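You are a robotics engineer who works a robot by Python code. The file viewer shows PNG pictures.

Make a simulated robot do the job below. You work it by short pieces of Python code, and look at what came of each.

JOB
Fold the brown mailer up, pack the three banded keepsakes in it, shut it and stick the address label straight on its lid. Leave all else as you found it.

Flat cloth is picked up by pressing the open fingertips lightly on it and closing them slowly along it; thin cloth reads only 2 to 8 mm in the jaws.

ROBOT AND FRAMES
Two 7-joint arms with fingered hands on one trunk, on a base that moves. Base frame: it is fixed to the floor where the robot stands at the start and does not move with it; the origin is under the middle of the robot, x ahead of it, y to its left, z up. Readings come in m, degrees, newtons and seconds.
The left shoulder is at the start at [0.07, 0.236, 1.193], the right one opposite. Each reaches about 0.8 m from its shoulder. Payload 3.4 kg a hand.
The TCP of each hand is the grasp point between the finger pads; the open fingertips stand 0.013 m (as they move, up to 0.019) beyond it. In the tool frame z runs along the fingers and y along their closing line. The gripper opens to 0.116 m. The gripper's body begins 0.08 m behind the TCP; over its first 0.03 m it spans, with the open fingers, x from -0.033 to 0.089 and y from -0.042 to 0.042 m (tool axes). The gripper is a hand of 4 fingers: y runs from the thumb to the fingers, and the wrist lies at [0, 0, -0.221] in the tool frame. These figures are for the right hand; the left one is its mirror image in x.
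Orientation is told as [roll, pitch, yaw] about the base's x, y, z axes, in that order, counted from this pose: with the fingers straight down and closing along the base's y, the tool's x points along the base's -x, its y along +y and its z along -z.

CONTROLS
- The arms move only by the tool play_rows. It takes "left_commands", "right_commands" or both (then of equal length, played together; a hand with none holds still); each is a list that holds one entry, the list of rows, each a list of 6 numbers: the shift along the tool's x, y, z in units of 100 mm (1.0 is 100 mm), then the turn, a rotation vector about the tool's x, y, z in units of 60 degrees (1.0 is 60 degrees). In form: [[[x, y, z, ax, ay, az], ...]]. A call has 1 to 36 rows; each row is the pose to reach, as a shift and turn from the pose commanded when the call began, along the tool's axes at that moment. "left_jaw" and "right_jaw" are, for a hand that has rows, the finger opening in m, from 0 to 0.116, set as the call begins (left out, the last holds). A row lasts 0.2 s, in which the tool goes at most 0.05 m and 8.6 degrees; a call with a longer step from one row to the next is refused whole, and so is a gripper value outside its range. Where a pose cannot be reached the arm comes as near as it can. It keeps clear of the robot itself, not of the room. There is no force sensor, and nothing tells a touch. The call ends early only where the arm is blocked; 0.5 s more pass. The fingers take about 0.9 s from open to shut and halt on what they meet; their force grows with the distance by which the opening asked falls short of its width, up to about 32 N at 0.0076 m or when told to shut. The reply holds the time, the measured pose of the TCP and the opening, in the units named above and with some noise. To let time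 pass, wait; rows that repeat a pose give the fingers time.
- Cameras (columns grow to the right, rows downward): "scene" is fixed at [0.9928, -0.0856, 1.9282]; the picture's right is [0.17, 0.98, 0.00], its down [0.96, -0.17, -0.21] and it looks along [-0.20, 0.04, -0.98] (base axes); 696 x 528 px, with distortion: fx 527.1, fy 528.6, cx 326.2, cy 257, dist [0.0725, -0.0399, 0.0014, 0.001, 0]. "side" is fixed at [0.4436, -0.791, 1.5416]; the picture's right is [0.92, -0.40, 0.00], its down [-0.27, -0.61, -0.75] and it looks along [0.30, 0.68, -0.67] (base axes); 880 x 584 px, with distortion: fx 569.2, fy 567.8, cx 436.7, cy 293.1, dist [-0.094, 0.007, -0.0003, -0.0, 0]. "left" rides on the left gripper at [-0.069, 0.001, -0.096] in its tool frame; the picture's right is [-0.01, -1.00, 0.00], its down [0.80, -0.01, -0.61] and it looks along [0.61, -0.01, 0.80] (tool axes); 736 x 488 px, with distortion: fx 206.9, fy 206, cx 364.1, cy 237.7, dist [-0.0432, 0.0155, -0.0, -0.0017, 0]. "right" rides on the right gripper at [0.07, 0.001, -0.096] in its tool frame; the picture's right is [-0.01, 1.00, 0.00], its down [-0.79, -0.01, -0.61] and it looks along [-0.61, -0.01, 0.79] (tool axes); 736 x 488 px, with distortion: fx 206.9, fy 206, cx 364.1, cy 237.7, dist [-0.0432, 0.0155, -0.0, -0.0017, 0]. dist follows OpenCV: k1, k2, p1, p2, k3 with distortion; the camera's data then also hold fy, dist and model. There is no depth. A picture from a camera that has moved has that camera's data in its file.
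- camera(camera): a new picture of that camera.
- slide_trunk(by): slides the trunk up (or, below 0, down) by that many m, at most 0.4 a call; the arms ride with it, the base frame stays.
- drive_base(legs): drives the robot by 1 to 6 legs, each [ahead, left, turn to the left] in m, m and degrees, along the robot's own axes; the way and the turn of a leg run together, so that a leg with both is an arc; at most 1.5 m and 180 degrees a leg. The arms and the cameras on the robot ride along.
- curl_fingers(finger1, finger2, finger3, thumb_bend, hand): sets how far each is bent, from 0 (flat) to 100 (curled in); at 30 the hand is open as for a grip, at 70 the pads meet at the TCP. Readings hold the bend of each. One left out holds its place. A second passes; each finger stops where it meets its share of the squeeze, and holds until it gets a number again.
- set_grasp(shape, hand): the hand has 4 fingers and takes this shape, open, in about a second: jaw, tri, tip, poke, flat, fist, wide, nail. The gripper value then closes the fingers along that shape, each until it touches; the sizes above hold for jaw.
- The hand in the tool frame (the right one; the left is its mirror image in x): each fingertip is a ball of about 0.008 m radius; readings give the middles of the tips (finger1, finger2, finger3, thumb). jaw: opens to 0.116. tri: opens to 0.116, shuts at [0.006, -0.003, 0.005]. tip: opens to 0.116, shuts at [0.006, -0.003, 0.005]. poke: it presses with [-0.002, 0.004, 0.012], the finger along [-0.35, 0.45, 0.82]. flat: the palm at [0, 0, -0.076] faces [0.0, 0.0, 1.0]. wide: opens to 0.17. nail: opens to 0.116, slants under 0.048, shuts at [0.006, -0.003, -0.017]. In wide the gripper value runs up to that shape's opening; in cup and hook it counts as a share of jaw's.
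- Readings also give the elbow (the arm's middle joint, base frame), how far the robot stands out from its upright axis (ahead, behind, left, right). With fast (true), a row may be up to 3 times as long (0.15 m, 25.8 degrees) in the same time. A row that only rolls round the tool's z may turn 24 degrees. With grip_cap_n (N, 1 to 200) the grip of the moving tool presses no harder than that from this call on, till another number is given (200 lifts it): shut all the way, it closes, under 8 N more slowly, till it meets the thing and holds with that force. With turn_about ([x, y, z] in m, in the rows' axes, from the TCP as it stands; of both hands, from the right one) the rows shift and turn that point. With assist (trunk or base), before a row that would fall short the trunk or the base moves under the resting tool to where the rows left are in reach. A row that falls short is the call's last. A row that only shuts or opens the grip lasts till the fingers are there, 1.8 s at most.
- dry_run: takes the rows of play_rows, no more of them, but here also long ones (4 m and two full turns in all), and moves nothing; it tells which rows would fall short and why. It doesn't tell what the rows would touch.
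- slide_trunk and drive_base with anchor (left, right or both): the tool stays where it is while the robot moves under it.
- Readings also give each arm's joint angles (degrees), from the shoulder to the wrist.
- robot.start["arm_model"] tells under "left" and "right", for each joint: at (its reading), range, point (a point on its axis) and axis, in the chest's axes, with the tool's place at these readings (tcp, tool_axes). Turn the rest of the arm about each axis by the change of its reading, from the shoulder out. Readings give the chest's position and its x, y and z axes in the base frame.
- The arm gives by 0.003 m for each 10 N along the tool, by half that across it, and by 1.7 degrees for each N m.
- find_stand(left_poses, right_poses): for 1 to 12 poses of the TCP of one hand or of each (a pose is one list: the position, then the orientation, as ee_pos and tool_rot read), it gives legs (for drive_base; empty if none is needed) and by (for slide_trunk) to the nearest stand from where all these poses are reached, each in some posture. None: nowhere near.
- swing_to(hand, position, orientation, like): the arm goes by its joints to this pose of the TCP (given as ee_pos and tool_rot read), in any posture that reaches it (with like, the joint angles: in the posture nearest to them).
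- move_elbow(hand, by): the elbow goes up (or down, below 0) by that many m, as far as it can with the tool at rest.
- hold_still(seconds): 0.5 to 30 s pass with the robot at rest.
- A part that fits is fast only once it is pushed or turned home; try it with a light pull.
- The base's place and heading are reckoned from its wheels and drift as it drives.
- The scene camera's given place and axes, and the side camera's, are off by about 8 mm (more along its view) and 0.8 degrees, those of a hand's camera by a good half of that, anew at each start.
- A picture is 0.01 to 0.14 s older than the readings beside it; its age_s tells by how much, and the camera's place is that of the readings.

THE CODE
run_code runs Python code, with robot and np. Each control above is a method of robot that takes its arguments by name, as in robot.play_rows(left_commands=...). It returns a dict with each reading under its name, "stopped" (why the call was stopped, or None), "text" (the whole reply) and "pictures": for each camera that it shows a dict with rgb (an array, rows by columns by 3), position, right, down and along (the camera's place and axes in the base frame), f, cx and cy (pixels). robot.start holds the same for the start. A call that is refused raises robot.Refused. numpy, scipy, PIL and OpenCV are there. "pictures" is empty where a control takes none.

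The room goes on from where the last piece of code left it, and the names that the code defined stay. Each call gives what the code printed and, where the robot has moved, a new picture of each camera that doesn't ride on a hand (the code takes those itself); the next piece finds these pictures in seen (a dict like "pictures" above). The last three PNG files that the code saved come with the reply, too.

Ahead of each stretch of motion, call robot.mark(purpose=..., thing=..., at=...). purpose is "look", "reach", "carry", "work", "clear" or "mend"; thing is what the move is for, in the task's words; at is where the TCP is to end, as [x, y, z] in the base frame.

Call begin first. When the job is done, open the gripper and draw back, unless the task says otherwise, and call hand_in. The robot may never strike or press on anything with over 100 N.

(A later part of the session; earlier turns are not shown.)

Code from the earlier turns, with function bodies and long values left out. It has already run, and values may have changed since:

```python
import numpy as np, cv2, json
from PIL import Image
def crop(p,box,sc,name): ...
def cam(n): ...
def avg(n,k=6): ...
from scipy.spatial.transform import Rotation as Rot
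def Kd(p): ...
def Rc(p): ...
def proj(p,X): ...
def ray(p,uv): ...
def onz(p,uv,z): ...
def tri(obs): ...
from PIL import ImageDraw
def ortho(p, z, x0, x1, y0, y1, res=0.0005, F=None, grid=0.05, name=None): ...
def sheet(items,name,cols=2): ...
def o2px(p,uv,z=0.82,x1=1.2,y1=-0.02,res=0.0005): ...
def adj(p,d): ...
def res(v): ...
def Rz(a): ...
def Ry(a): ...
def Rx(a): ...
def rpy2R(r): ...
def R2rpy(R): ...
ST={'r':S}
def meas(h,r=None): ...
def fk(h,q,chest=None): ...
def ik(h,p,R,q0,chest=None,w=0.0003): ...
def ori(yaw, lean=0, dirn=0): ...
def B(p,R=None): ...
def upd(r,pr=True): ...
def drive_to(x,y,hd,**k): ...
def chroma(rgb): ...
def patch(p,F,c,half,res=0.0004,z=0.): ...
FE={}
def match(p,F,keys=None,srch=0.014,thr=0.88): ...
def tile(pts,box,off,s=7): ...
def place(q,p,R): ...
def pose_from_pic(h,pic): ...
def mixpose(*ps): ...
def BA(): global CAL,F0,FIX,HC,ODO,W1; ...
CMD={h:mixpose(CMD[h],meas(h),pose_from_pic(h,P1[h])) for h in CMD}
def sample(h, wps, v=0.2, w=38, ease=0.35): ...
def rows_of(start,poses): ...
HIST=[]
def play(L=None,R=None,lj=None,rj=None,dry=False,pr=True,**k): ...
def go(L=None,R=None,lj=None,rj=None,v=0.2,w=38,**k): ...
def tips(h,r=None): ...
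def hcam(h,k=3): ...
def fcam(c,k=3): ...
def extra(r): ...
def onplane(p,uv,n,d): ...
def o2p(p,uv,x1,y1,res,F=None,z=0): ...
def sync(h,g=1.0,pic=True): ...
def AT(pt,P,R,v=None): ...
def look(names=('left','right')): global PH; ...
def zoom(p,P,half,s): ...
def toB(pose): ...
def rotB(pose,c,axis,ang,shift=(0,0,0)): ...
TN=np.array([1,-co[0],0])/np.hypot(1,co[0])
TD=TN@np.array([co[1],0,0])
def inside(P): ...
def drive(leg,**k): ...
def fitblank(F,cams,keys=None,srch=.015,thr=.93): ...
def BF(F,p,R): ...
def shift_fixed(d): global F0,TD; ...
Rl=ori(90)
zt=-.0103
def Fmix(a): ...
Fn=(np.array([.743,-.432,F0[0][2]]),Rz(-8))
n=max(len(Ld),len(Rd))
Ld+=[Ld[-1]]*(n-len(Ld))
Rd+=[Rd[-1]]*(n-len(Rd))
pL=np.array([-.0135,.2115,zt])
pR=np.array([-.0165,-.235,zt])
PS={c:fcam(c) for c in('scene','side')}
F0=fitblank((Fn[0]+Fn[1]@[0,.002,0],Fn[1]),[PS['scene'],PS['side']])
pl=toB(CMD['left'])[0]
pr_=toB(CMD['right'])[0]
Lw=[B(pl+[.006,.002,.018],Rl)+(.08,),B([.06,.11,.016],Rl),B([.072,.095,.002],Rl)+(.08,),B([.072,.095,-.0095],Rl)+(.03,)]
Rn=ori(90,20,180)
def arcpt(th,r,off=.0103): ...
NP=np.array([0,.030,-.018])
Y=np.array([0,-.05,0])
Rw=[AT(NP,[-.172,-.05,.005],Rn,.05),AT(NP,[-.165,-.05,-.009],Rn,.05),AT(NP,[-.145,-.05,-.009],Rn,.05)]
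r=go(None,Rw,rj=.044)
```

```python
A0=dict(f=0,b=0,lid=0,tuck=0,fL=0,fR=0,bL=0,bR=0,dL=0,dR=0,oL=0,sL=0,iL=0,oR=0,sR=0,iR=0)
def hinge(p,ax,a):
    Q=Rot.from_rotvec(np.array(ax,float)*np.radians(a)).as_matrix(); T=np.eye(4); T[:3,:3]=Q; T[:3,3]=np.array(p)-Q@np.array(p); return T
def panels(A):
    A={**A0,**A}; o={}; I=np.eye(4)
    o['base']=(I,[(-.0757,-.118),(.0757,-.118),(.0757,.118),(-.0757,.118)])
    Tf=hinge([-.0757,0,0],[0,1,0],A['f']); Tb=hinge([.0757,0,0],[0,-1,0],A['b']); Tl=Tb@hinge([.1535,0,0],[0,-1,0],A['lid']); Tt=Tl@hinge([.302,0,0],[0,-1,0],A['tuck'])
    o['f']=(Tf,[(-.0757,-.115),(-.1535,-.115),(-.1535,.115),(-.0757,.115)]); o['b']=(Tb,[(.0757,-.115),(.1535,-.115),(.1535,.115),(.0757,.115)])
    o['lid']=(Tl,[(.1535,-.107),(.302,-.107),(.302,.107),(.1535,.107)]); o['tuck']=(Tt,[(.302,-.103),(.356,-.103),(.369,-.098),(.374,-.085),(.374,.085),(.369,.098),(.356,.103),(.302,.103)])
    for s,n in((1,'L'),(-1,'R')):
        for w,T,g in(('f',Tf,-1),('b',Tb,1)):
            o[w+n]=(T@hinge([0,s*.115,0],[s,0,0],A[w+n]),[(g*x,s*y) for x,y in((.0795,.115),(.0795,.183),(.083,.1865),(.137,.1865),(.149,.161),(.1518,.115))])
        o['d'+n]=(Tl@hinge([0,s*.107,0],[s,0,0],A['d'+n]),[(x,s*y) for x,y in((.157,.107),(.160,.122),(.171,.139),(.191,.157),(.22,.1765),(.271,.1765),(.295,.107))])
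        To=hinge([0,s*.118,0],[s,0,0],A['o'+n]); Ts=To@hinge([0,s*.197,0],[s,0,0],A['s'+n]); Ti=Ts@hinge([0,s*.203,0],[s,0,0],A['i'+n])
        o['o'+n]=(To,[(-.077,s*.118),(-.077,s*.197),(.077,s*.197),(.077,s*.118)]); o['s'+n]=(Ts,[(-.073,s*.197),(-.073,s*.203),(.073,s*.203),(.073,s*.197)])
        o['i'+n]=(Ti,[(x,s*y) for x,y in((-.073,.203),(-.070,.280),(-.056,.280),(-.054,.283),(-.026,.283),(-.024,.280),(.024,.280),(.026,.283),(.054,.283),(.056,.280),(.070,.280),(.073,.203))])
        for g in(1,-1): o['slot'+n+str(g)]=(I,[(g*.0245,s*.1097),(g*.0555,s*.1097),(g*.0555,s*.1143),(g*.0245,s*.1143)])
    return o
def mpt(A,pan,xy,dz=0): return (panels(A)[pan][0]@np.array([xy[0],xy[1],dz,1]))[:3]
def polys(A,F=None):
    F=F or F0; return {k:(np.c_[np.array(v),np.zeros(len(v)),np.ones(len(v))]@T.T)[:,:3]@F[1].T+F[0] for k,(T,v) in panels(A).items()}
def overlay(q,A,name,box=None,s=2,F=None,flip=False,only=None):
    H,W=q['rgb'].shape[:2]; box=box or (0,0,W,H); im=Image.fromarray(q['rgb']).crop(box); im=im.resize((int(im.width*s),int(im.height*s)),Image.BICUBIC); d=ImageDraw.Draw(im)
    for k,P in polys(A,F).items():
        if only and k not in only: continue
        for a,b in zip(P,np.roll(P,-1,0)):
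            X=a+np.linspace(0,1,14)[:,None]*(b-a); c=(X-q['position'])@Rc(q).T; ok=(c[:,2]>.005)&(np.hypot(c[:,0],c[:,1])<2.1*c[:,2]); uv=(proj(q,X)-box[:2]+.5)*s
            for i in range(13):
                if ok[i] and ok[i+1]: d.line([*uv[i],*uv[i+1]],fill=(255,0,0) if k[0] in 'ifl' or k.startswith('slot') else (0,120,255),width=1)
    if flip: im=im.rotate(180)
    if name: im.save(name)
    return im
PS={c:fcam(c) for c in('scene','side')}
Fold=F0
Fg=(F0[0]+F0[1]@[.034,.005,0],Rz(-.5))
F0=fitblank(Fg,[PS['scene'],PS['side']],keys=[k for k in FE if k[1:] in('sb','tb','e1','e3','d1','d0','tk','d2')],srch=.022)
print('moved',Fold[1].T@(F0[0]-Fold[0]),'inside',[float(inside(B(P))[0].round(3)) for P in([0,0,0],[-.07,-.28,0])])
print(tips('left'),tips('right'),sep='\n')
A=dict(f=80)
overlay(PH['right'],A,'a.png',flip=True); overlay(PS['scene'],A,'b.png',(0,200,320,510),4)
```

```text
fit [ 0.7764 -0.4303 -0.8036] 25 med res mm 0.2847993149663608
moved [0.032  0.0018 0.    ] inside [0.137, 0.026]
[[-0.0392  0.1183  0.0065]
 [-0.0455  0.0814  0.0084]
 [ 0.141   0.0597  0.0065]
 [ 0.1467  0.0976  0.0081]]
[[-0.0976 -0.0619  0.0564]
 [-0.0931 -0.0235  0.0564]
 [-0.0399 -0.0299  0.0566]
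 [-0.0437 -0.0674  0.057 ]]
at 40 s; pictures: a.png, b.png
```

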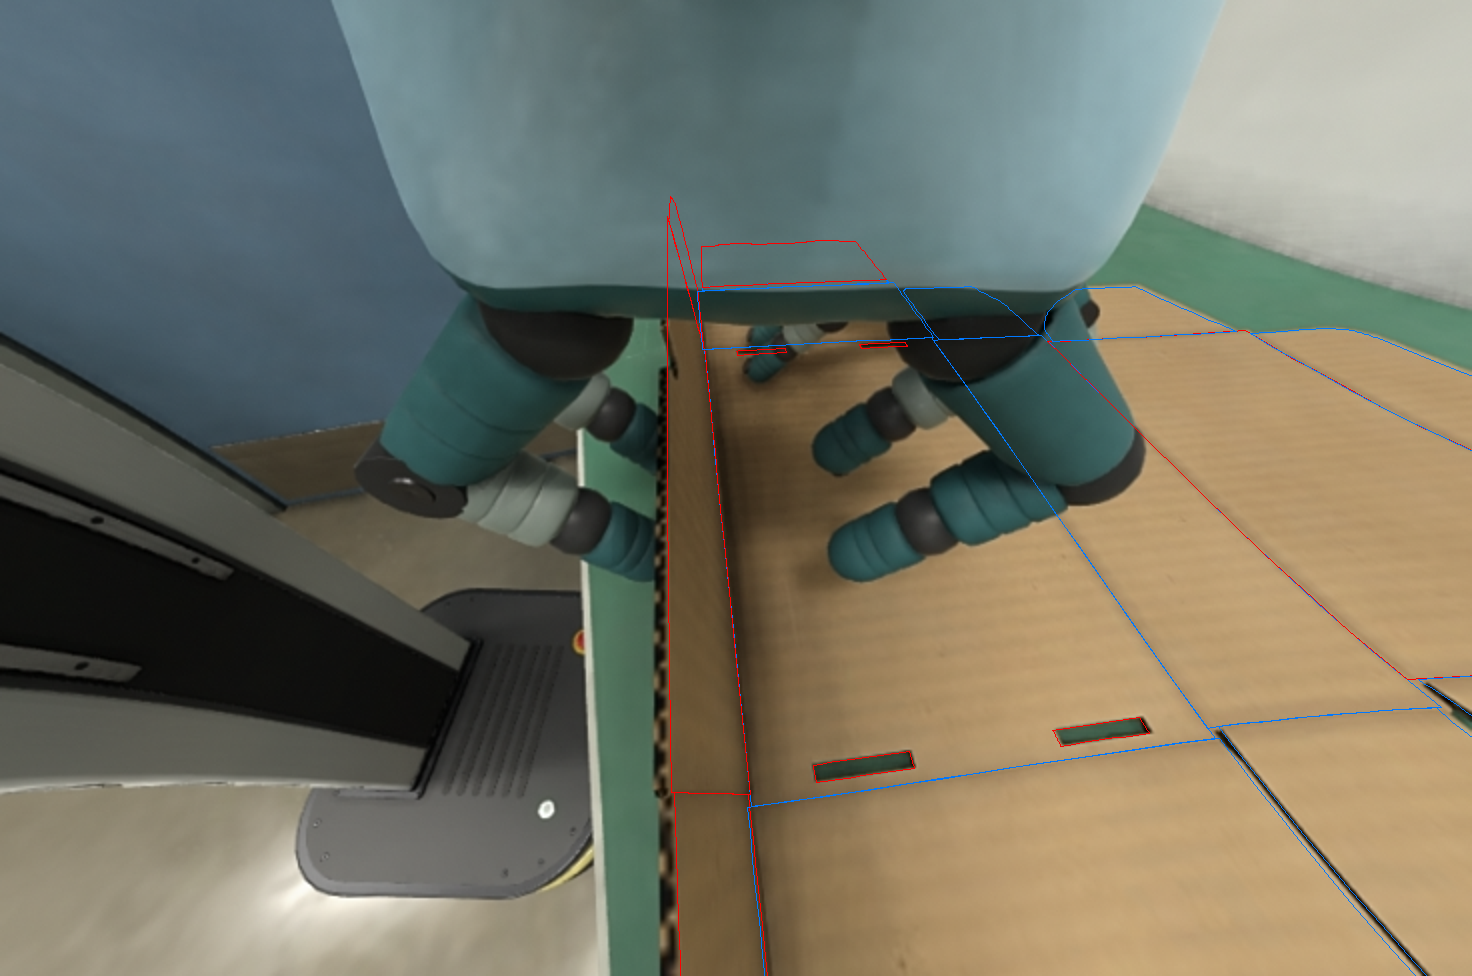

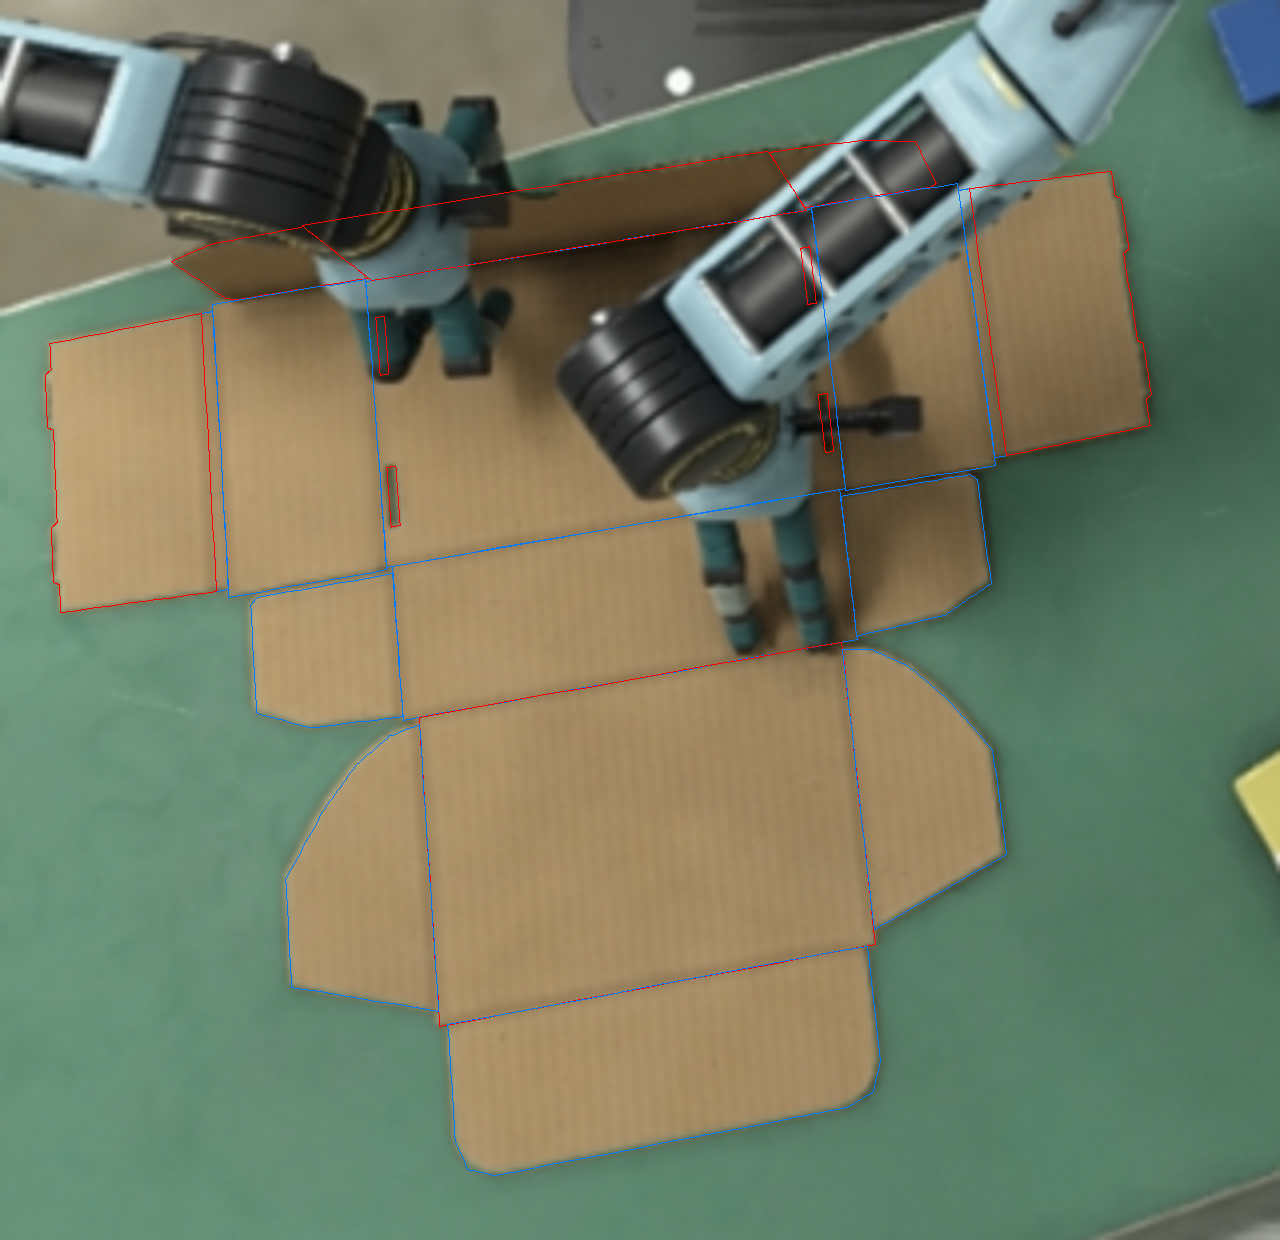

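```python
for r,c in HIST:
    ax=np.array(r['chest axes']); hd=r['robot x, y, heading'][2]; z=Rz(-hd)@ax[2]
    ch=(np.array(r['chest position']),ax.T)
    print(r['t'],'tilt',(z[:2]*1000).round(1),'cz',r['chest position'][2],*['%s z %.4f err %.1f fk %.1f'%(h[0],r[h+'_ee_pos'][2]-F0[0][2],(r[h+'_ee_pos'][2]-c[h][0][2])*1000,(fk(h,r[h+'_joint angles'],ch)[0][2]-r[h+'_ee_pos'][2])*1000) for h in('left','right')],r['left_bend'],np.array(r['left_fingertips'])[:,2])
sheet([zoom(PH['left'],tips('left')[0],(45,35),7),zoom(PH['left'],tips('left')[3],(45,35),7),zoom(PH['right'],tips('left')[1],(25,20),12)],'a.png')
```

```text
8.4 tilt [2.6 0.3] cz 1.1953 l z 0.0309 err -1.4 fk 1.0 r z 0.0588 err 1.5 fk 1.3 [64.0, 64.0, 64.0, 63.0] [0.0032 0.0042 0.004  0.0048]
11.2 tilt [ 0.4 -0.3] cz 1.1931 l z 0.0214 err 5.9 fk 0.7 r z -0.0065 err 1.9 fk 0.5 [64.0, 64.0, 64.0, 63.0] [0.0051 0.0042 0.004  0.0048]
13.3 tilt [ 2.3 -0.1] cz 1.1928 l z 0.0216 err 4.9 fk 0.9 r z 0.0046 err -1.1 fk 1.0 [63.0, 64.0, 64.0, 63.0] [0.0047 0.0042 0.004  0.0048]
17.3 tilt [3.1 0.5] cz 1.1926 l z 0.0388 err 3.8 fk 2.1 r z 0.0038 err -1.9 fk 1.7 [30.0, 30.0, 30.0, 29.0] [0.005  0.0046 0.0047 0.0047]
20.1 tilt [2.8 0.5] cz 1.1926 l z -0.0061 err 1.4 fk 1.2 r z 0.0038 err -1.4 fk 1.6 [0.0, 0.0, 0.0, 0.0] [-0.0139 -0.0151 -0.013  -0.0146]
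23.2 tilt [2.4 0.7] cz 1.1922 l z -0.0071 err 2.9 fk 0.4 r z 0.0039 err -1.3 fk 1.2 [0.0, 0.0, 0.0, 1.0] [-0.0149 -0.0134 -0.013  -0.0142]
25.9 tilt [2.8 0.6] cz 1.1939 l z 0.0206 err 0.6 fk 2.0 r z 0.0346 err -0.4 fk 2.9 [0.0, 0.0, 0.0, 0.0] [-0.013  -0.012  -0.013  -0.0137]
31.5 tilt [2.1 0.3] cz 1.1938 l z -0.0085 err 1.8 fk 2.0 r z -0.0094 err 0.9 fk 1.1 [0.0, 0.0, 0.0, 0.0] [-0.0137 -0.0151 -0.0141 -0.0142]
34.4 tilt [2.1 0. ] cz 1.1939 l z -0.0071 err 2.4 fk 2.3 r z 0.0369 err -1.8 fk 1.0 [0.0, 0.0, 0.0, 0.0] [-0.0137 -0.013  -0.0141 -0.014 ]
40.0 tilt [ 2.  -0.3] cz 1.193 l z -0.0060 err 3.5 fk 1.4 r z 0.0415 err -0.2 fk 1.1 [0.0, 0.0, 0.0, 0.0] [-0.0127 -0.0146 -0.0124 -0.014 ]
at 40 s; pictures: a.png
```

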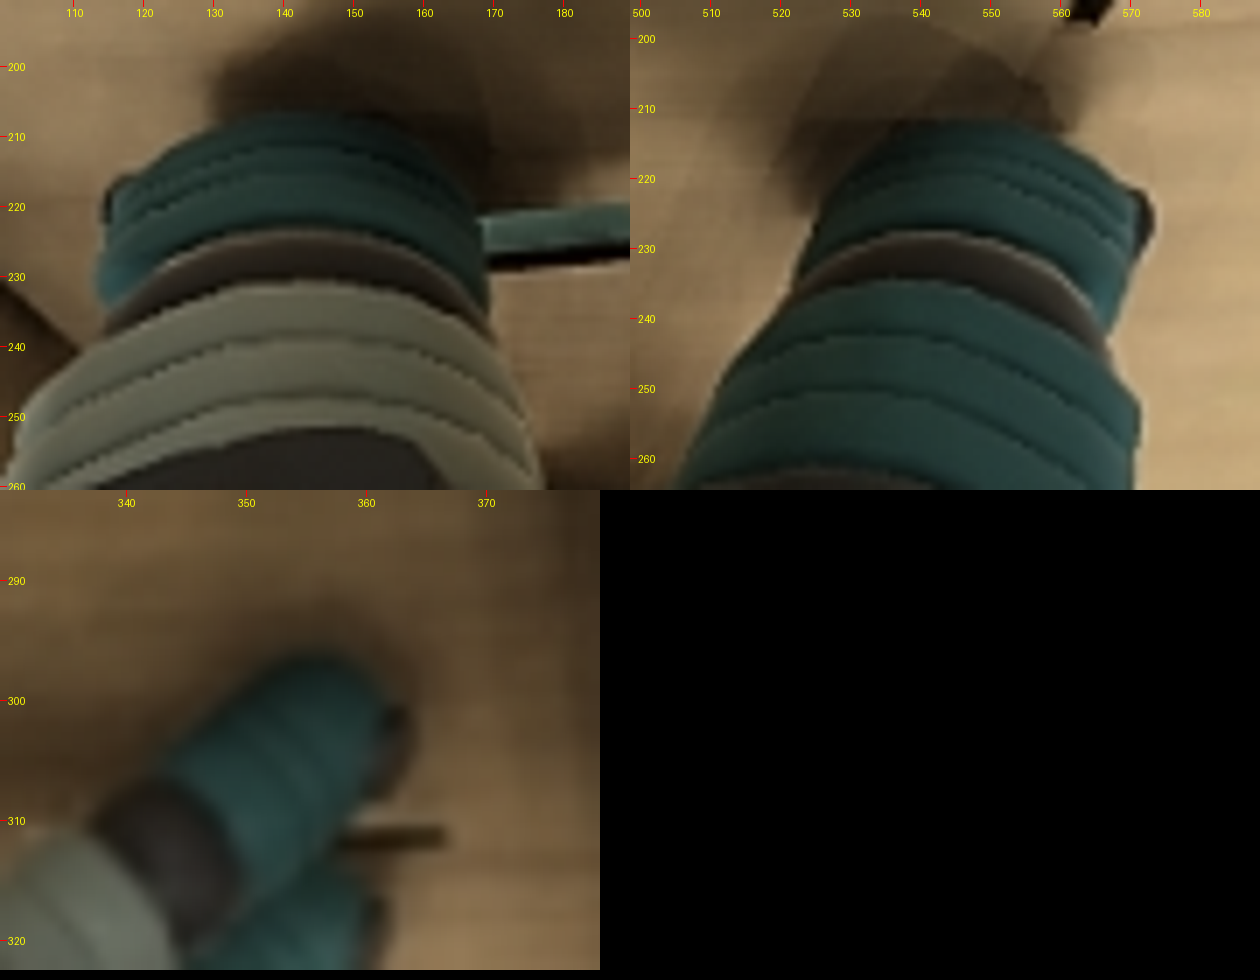

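```python
NP=np.array([0,.0273,-.0152]); Y=np.array([0,-.046,0])
Lw=[(CMD['left'][0]+[0,0,-.003],CMD['left'][1],.02)]
La=sample('left',Lw)
Rw=[AT(NP,arcpt(th,.062)+Y,ori(yw,0,180),.05) for th,yw in((88,87),(105,90),(120,90))]
Ra=[CMD['right']]+sample('right',Rw)
robot.mark(purpose='work',thing='front wall of the brown mailer',at=Ra[-1][0].tolist())
r=play(La,Ra); print(tips('right'),r['right_fingertips'],r['chest axes'][2])
look(); overlay(PH['right'],dict(f=120),'b.png',flip=True)
PS={c:fcam(c) for c in('scene','side')}
FLAT=[k for k in FE if k[1:] in('sb','tb','e1','e3','d1','d0','tk','d2')]
F1=fitblank(F0,[PS['scene'],PS['side']],keys=FLAT,srch=.022); print('moved',F0[1].T@(F1[0]-F0[0]))
```

```text
left B [ 0.0514  0.0898 -0.0085] err mm [0.6 2.1 4. ] rot [-0.2  0.3  0.9] open 0.17 q [  70.   26.  -90.   77. -105.   78.   55.]
right B [-0.0269 -0.0478  0.0439] err mm [-0.5 -1.8  0.2] rot [-0.1 -0.1  0.1] open 0.0436 q [  75.   22.  -90.   92. -105.   85.   62.]
t 42.3 stopped None
[[-0.055  -0.067   0.0586]
 [-0.0542 -0.0286  0.0589]
 [-0.0006 -0.0289  0.0588]
 [-0.0002 -0.0666  0.0593]] [[0.0192, 0.0281, -0.0148], [-0.0192, 0.0273, -0.0151], [-0.0188, -0.0263, -0.0149], [0.0189, -0.0267, -0.0154]] [0.0011, -0.0002, 1.0]
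fit [ 0.7812 -0.433   0.7157] 25 med res mm 0.22084939228772527
moved [ 0.0048 -0.0027  0.    ]
at 42 s; pictures: scene, side, a.png, b.png
```

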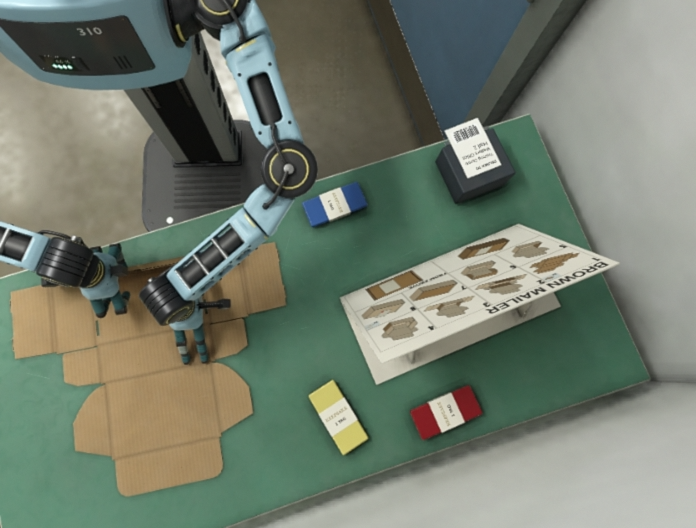

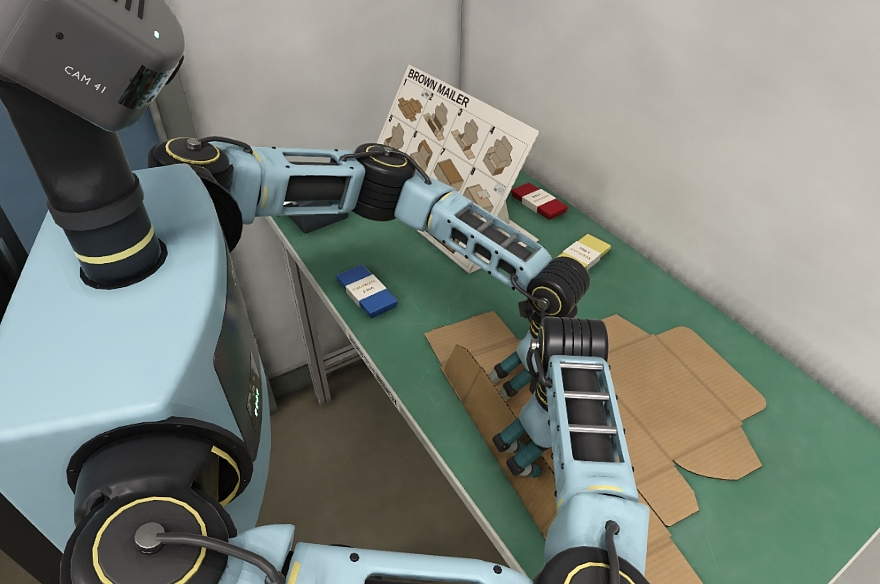

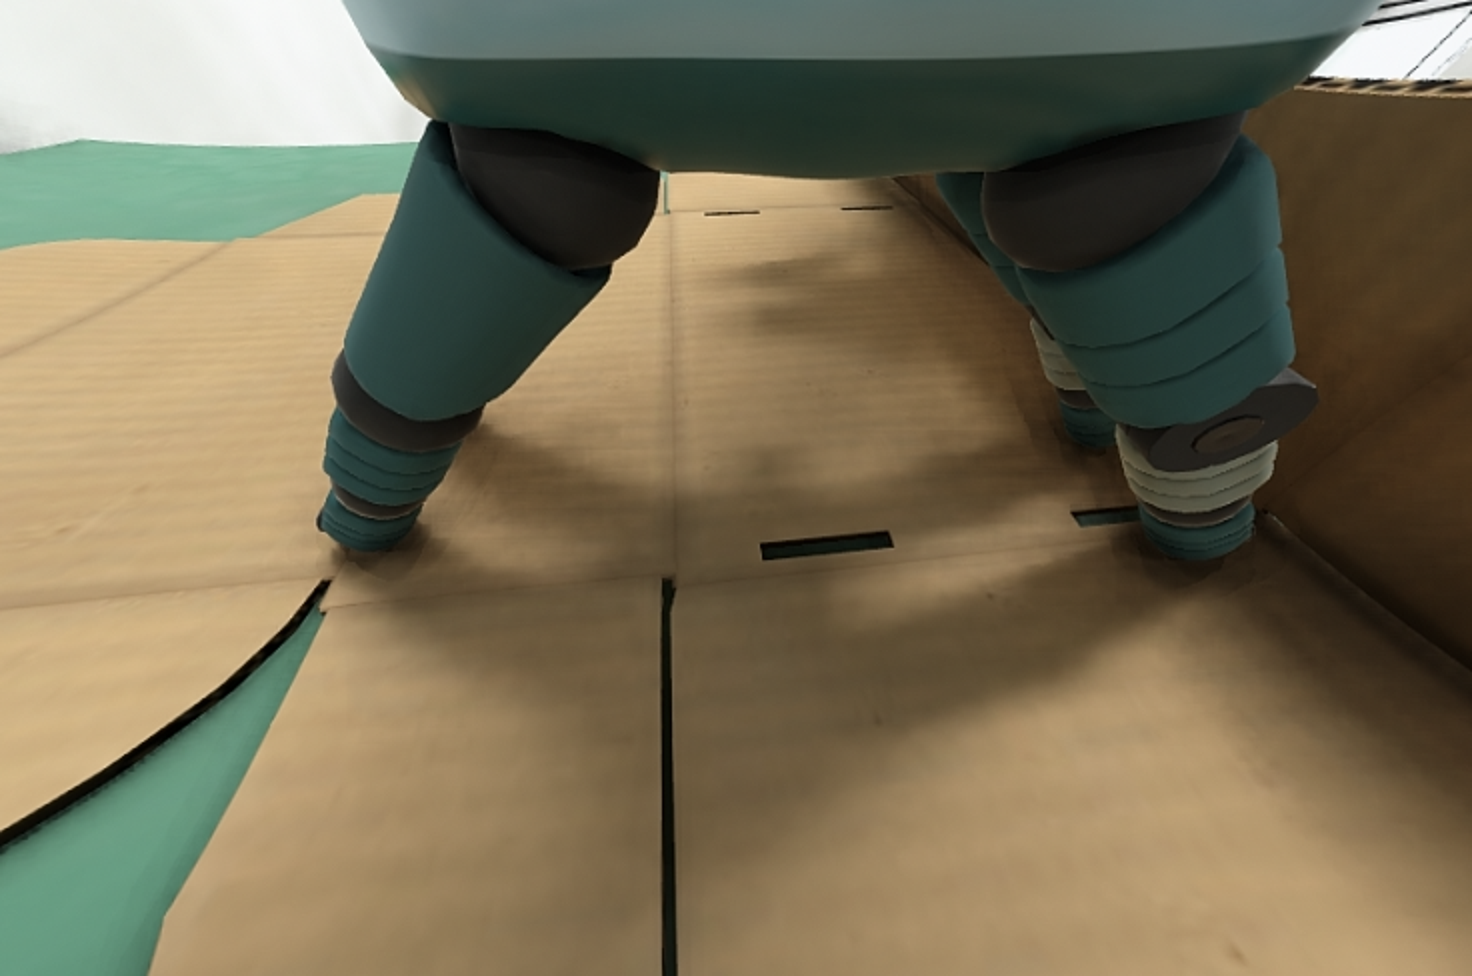

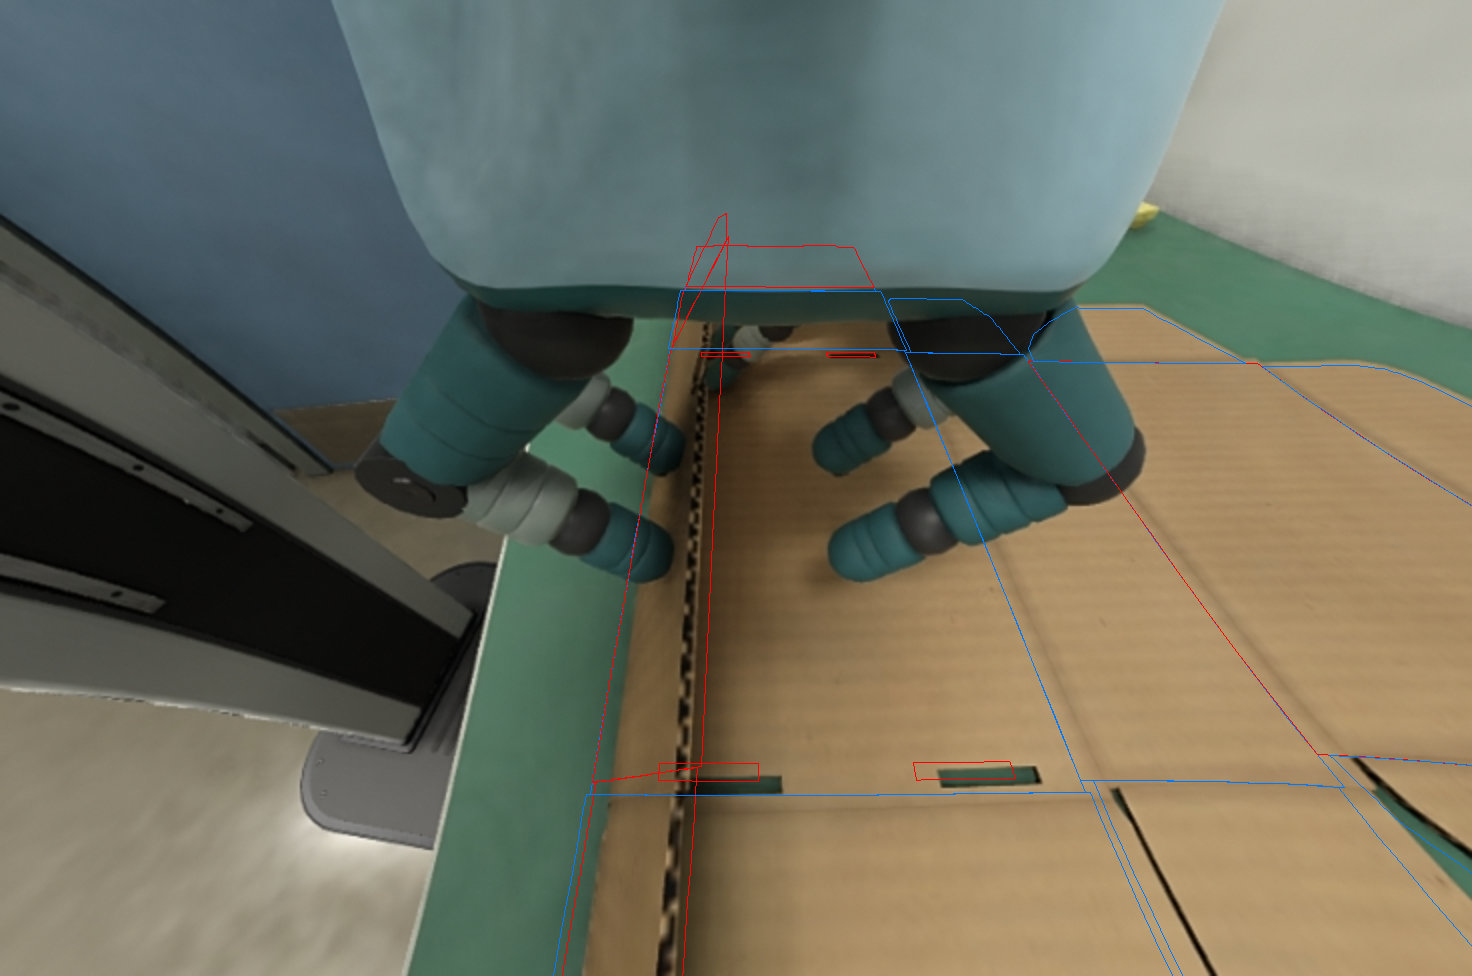

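```python
F0=F1
def wallangle(q,uvs,X0=-.0757,r=.078,sg=-1):
    # uvs: pixels on the inner top edge of the wall
    out=[]
    for uv in uvs:
        d=F0[1].T@ray(q,uv)[0]; c=F0[1].T@(q['position']-F0[0])-[X0,0,0]
        a=d[0]**2+d[2]**2; b=2*(c[0]*d[0]+c[2]*d[2]); cc=c[0]**2+c[2]**2-r*r; t=(-b-np.sqrt(b*b-4*a*cc))/(2*a); P=c+t*d; out.append(np.degrees(np.arctan2(P[2],sg*P[0])))
    return np.round(out,1)
def unflip(u,v): return (735.5-(u+.5)/2,487.5-(v+.5)/2)
print(wallangle(PH['right'],[unflip(699,560),unflip(688,760),unflip(706,420)]))
Rw=[B([-.078,-.046,.044],ori(90))+(.06,)]
robot.mark(purpose='work',thing='front wall of the brown mailer',at=Rw[-1][0].tolist())
r=go(None,Rw); print(tips('right'))
look(); overlay(PH['right'],dict(f=90),'b.png',flip=True)
```

```text
[112.6 112.1 112.8]
left B [ 0.0486  0.0913 -0.0084] err mm [0.2 2.2 4.1] rot [0.  0.3 0.5] open 0.17 q [  70.   26.  -90.   77. -105.   78.   54.]
right B [-0.0755 -0.0466  0.0431] err mm [ 2.5 -0.6 -0.9] rot [ 0.2 -0.1 -0. ] open 0.0439 q [  74.   27.  -91.  104. -106.   85.   68.]
t 45.1 stopped None
[[-0.1039 -0.066   0.0576]
 [-0.1036 -0.0273  0.0574]
 [-0.0492 -0.0279  0.0581]
 [-0.0488 -0.0656  0.0584]]
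at 45 s; pictures: scene, side, a.png, b.png
```

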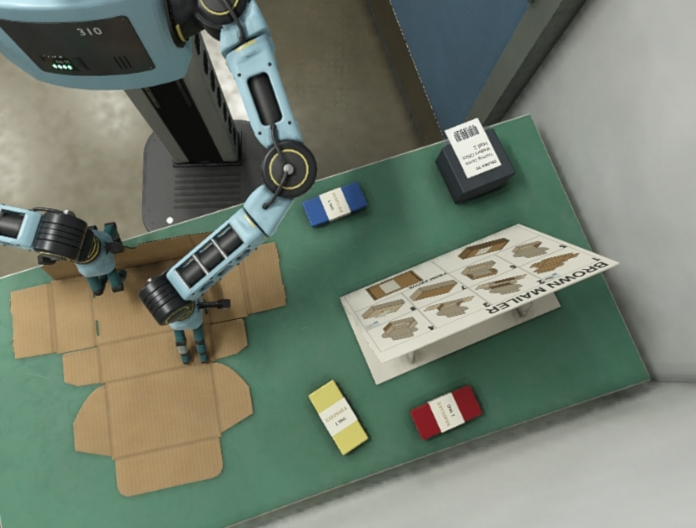

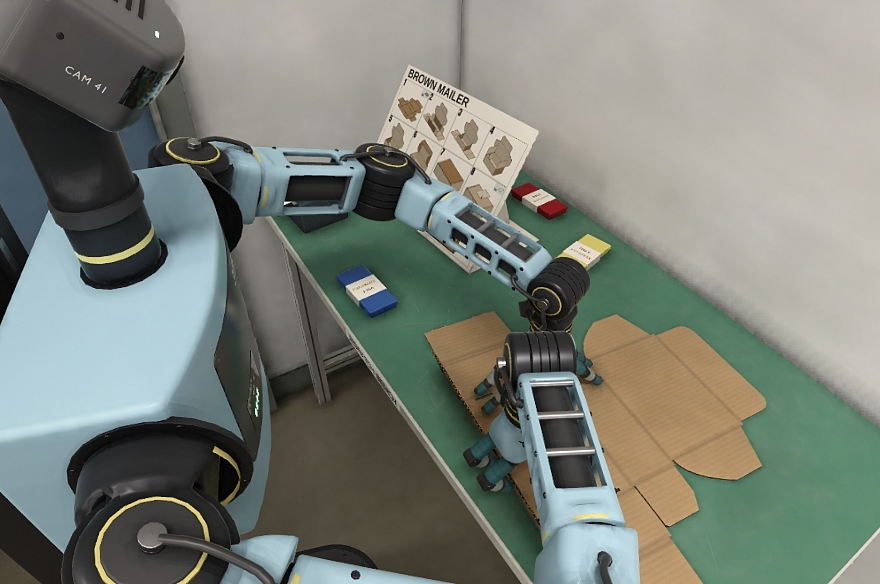

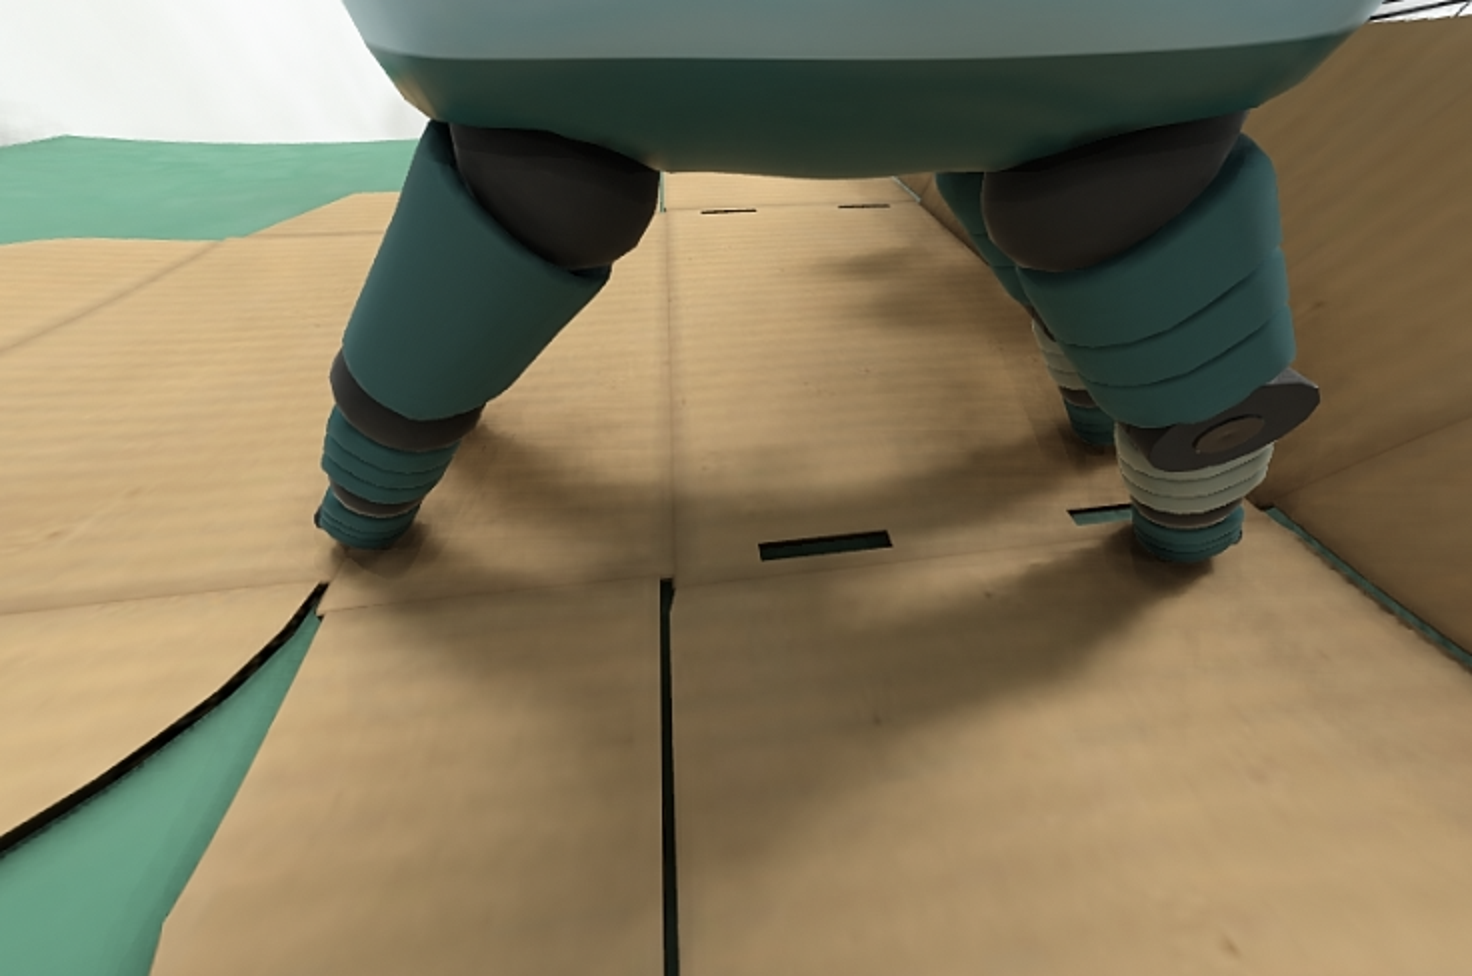

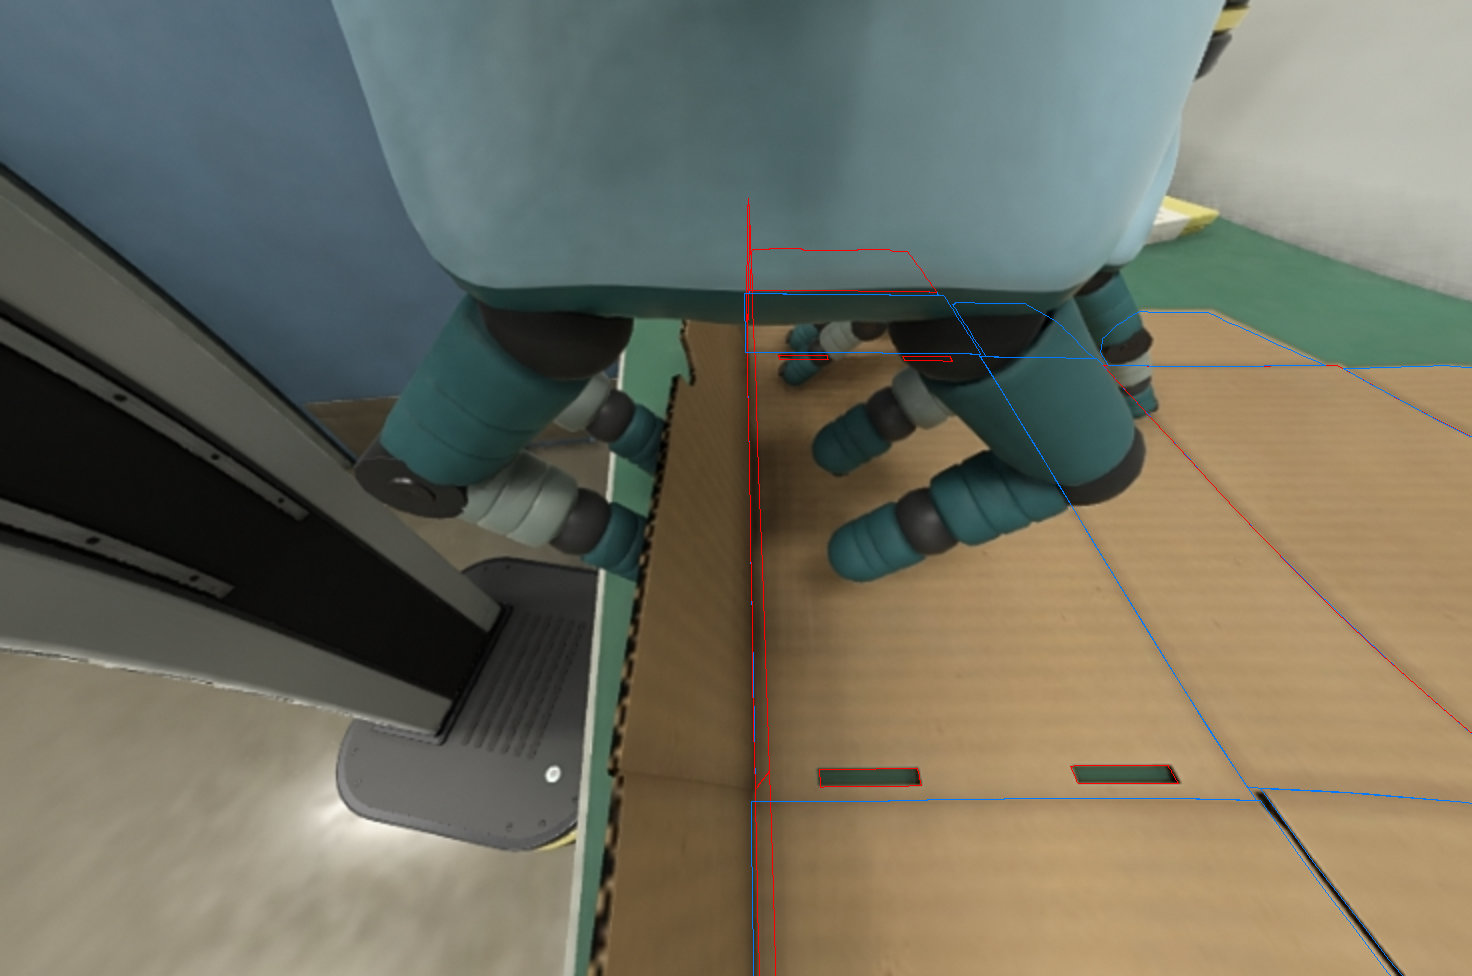

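```python
print(wallangle(PH['right'],[unflip(646,560),unflip(622,770)]),ST['r']['left_fingertips'])
pl=toB(CMD['left'])[0]
Ra=sample('right',[B([-.088,-.046,.047],ori(90))+(.04,)])
La=[CMD['left']]*2+sample('left',[B(pl+[.003,0,.015],toB(CMD['left'])[1])+(.06,),B([.092,.078,.03],ori(90))+(.12,)])
robot.mark(purpose='reach',thing='base of the brown mailer',at=La[-1][0].tolist())
r=play(La,Ra,rj=.1)
r=robot.set_grasp(shape='jaw',hand='left'); upd(r); print(tips('right'))
for h in CMD: print(h,F0[1].T@(pose_from_pic(h,cam(h))[0]-CMD[h][0]))
PS={c:fcam(c) for c in('scene','side')}
F1=fitblank(F0,[PS['scene'],PS['side']],keys=FLAT,srch=.015); print('moved',F0[1].T@(F1[0]-F0[0])); F0=F1
look(); overlay(PH['right'],dict(f=60),'b.png',flip=True)
```

```text
[71.5 72.5] [[-0.0189, 0.0929, -0.0121], [0.0186, 0.0952, -0.0137], [0.019, -0.0954, -0.0145], [-0.0172, -0.0956, -0.0147]]
left B [0.0915 0.0784 0.0303] err mm [-0.5  0.4  0.3] rot [-0.1  0.1 -0.1] open 0.17 q [  74.   20.  -87.   66. -102.   82.   56.]
right B [-0.0867 -0.0455  0.0468] err mm [ 1.3  0.5 -0.2] rot [ 0.2 -0.1 -0. ] open 0.1008 q [  74.   29.  -91.  107. -106.   86.   70.]
t 47.3 stopped None
left B [0.091  0.0793 0.0314] err mm [-1.   1.3  1.4] rot [-0.1 -0.  -0.1] open 0.1155 q [  74.   20.  -87.   65. -103.   82.   56.]
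right B [-0.0866 -0.0455  0.0467] err mm [ 1.4  0.5 -0.3] rot [ 0.2 -0.1 -0. ] open 0.1008 q [  74.   29.  -91.  107. -106.   86.   70.]
t 48.2 stopped None
[[-0.1447 -0.0642  0.0413]
 [-0.1448 -0.0265  0.0416]
 [-0.0287 -0.0264  0.0422]
 [-0.0298 -0.0653  0.0415]]
left [0.0002 0.0025 0.0009]
right [ 0.0017 -0.002   0.001 ]
fit [ 0.7812 -0.433   0.717 ] 26 med res mm 0.2384839414635853
moved [ 0. -0.  0.]
at 48 s; pictures: scene, side, a.png, b.png
```

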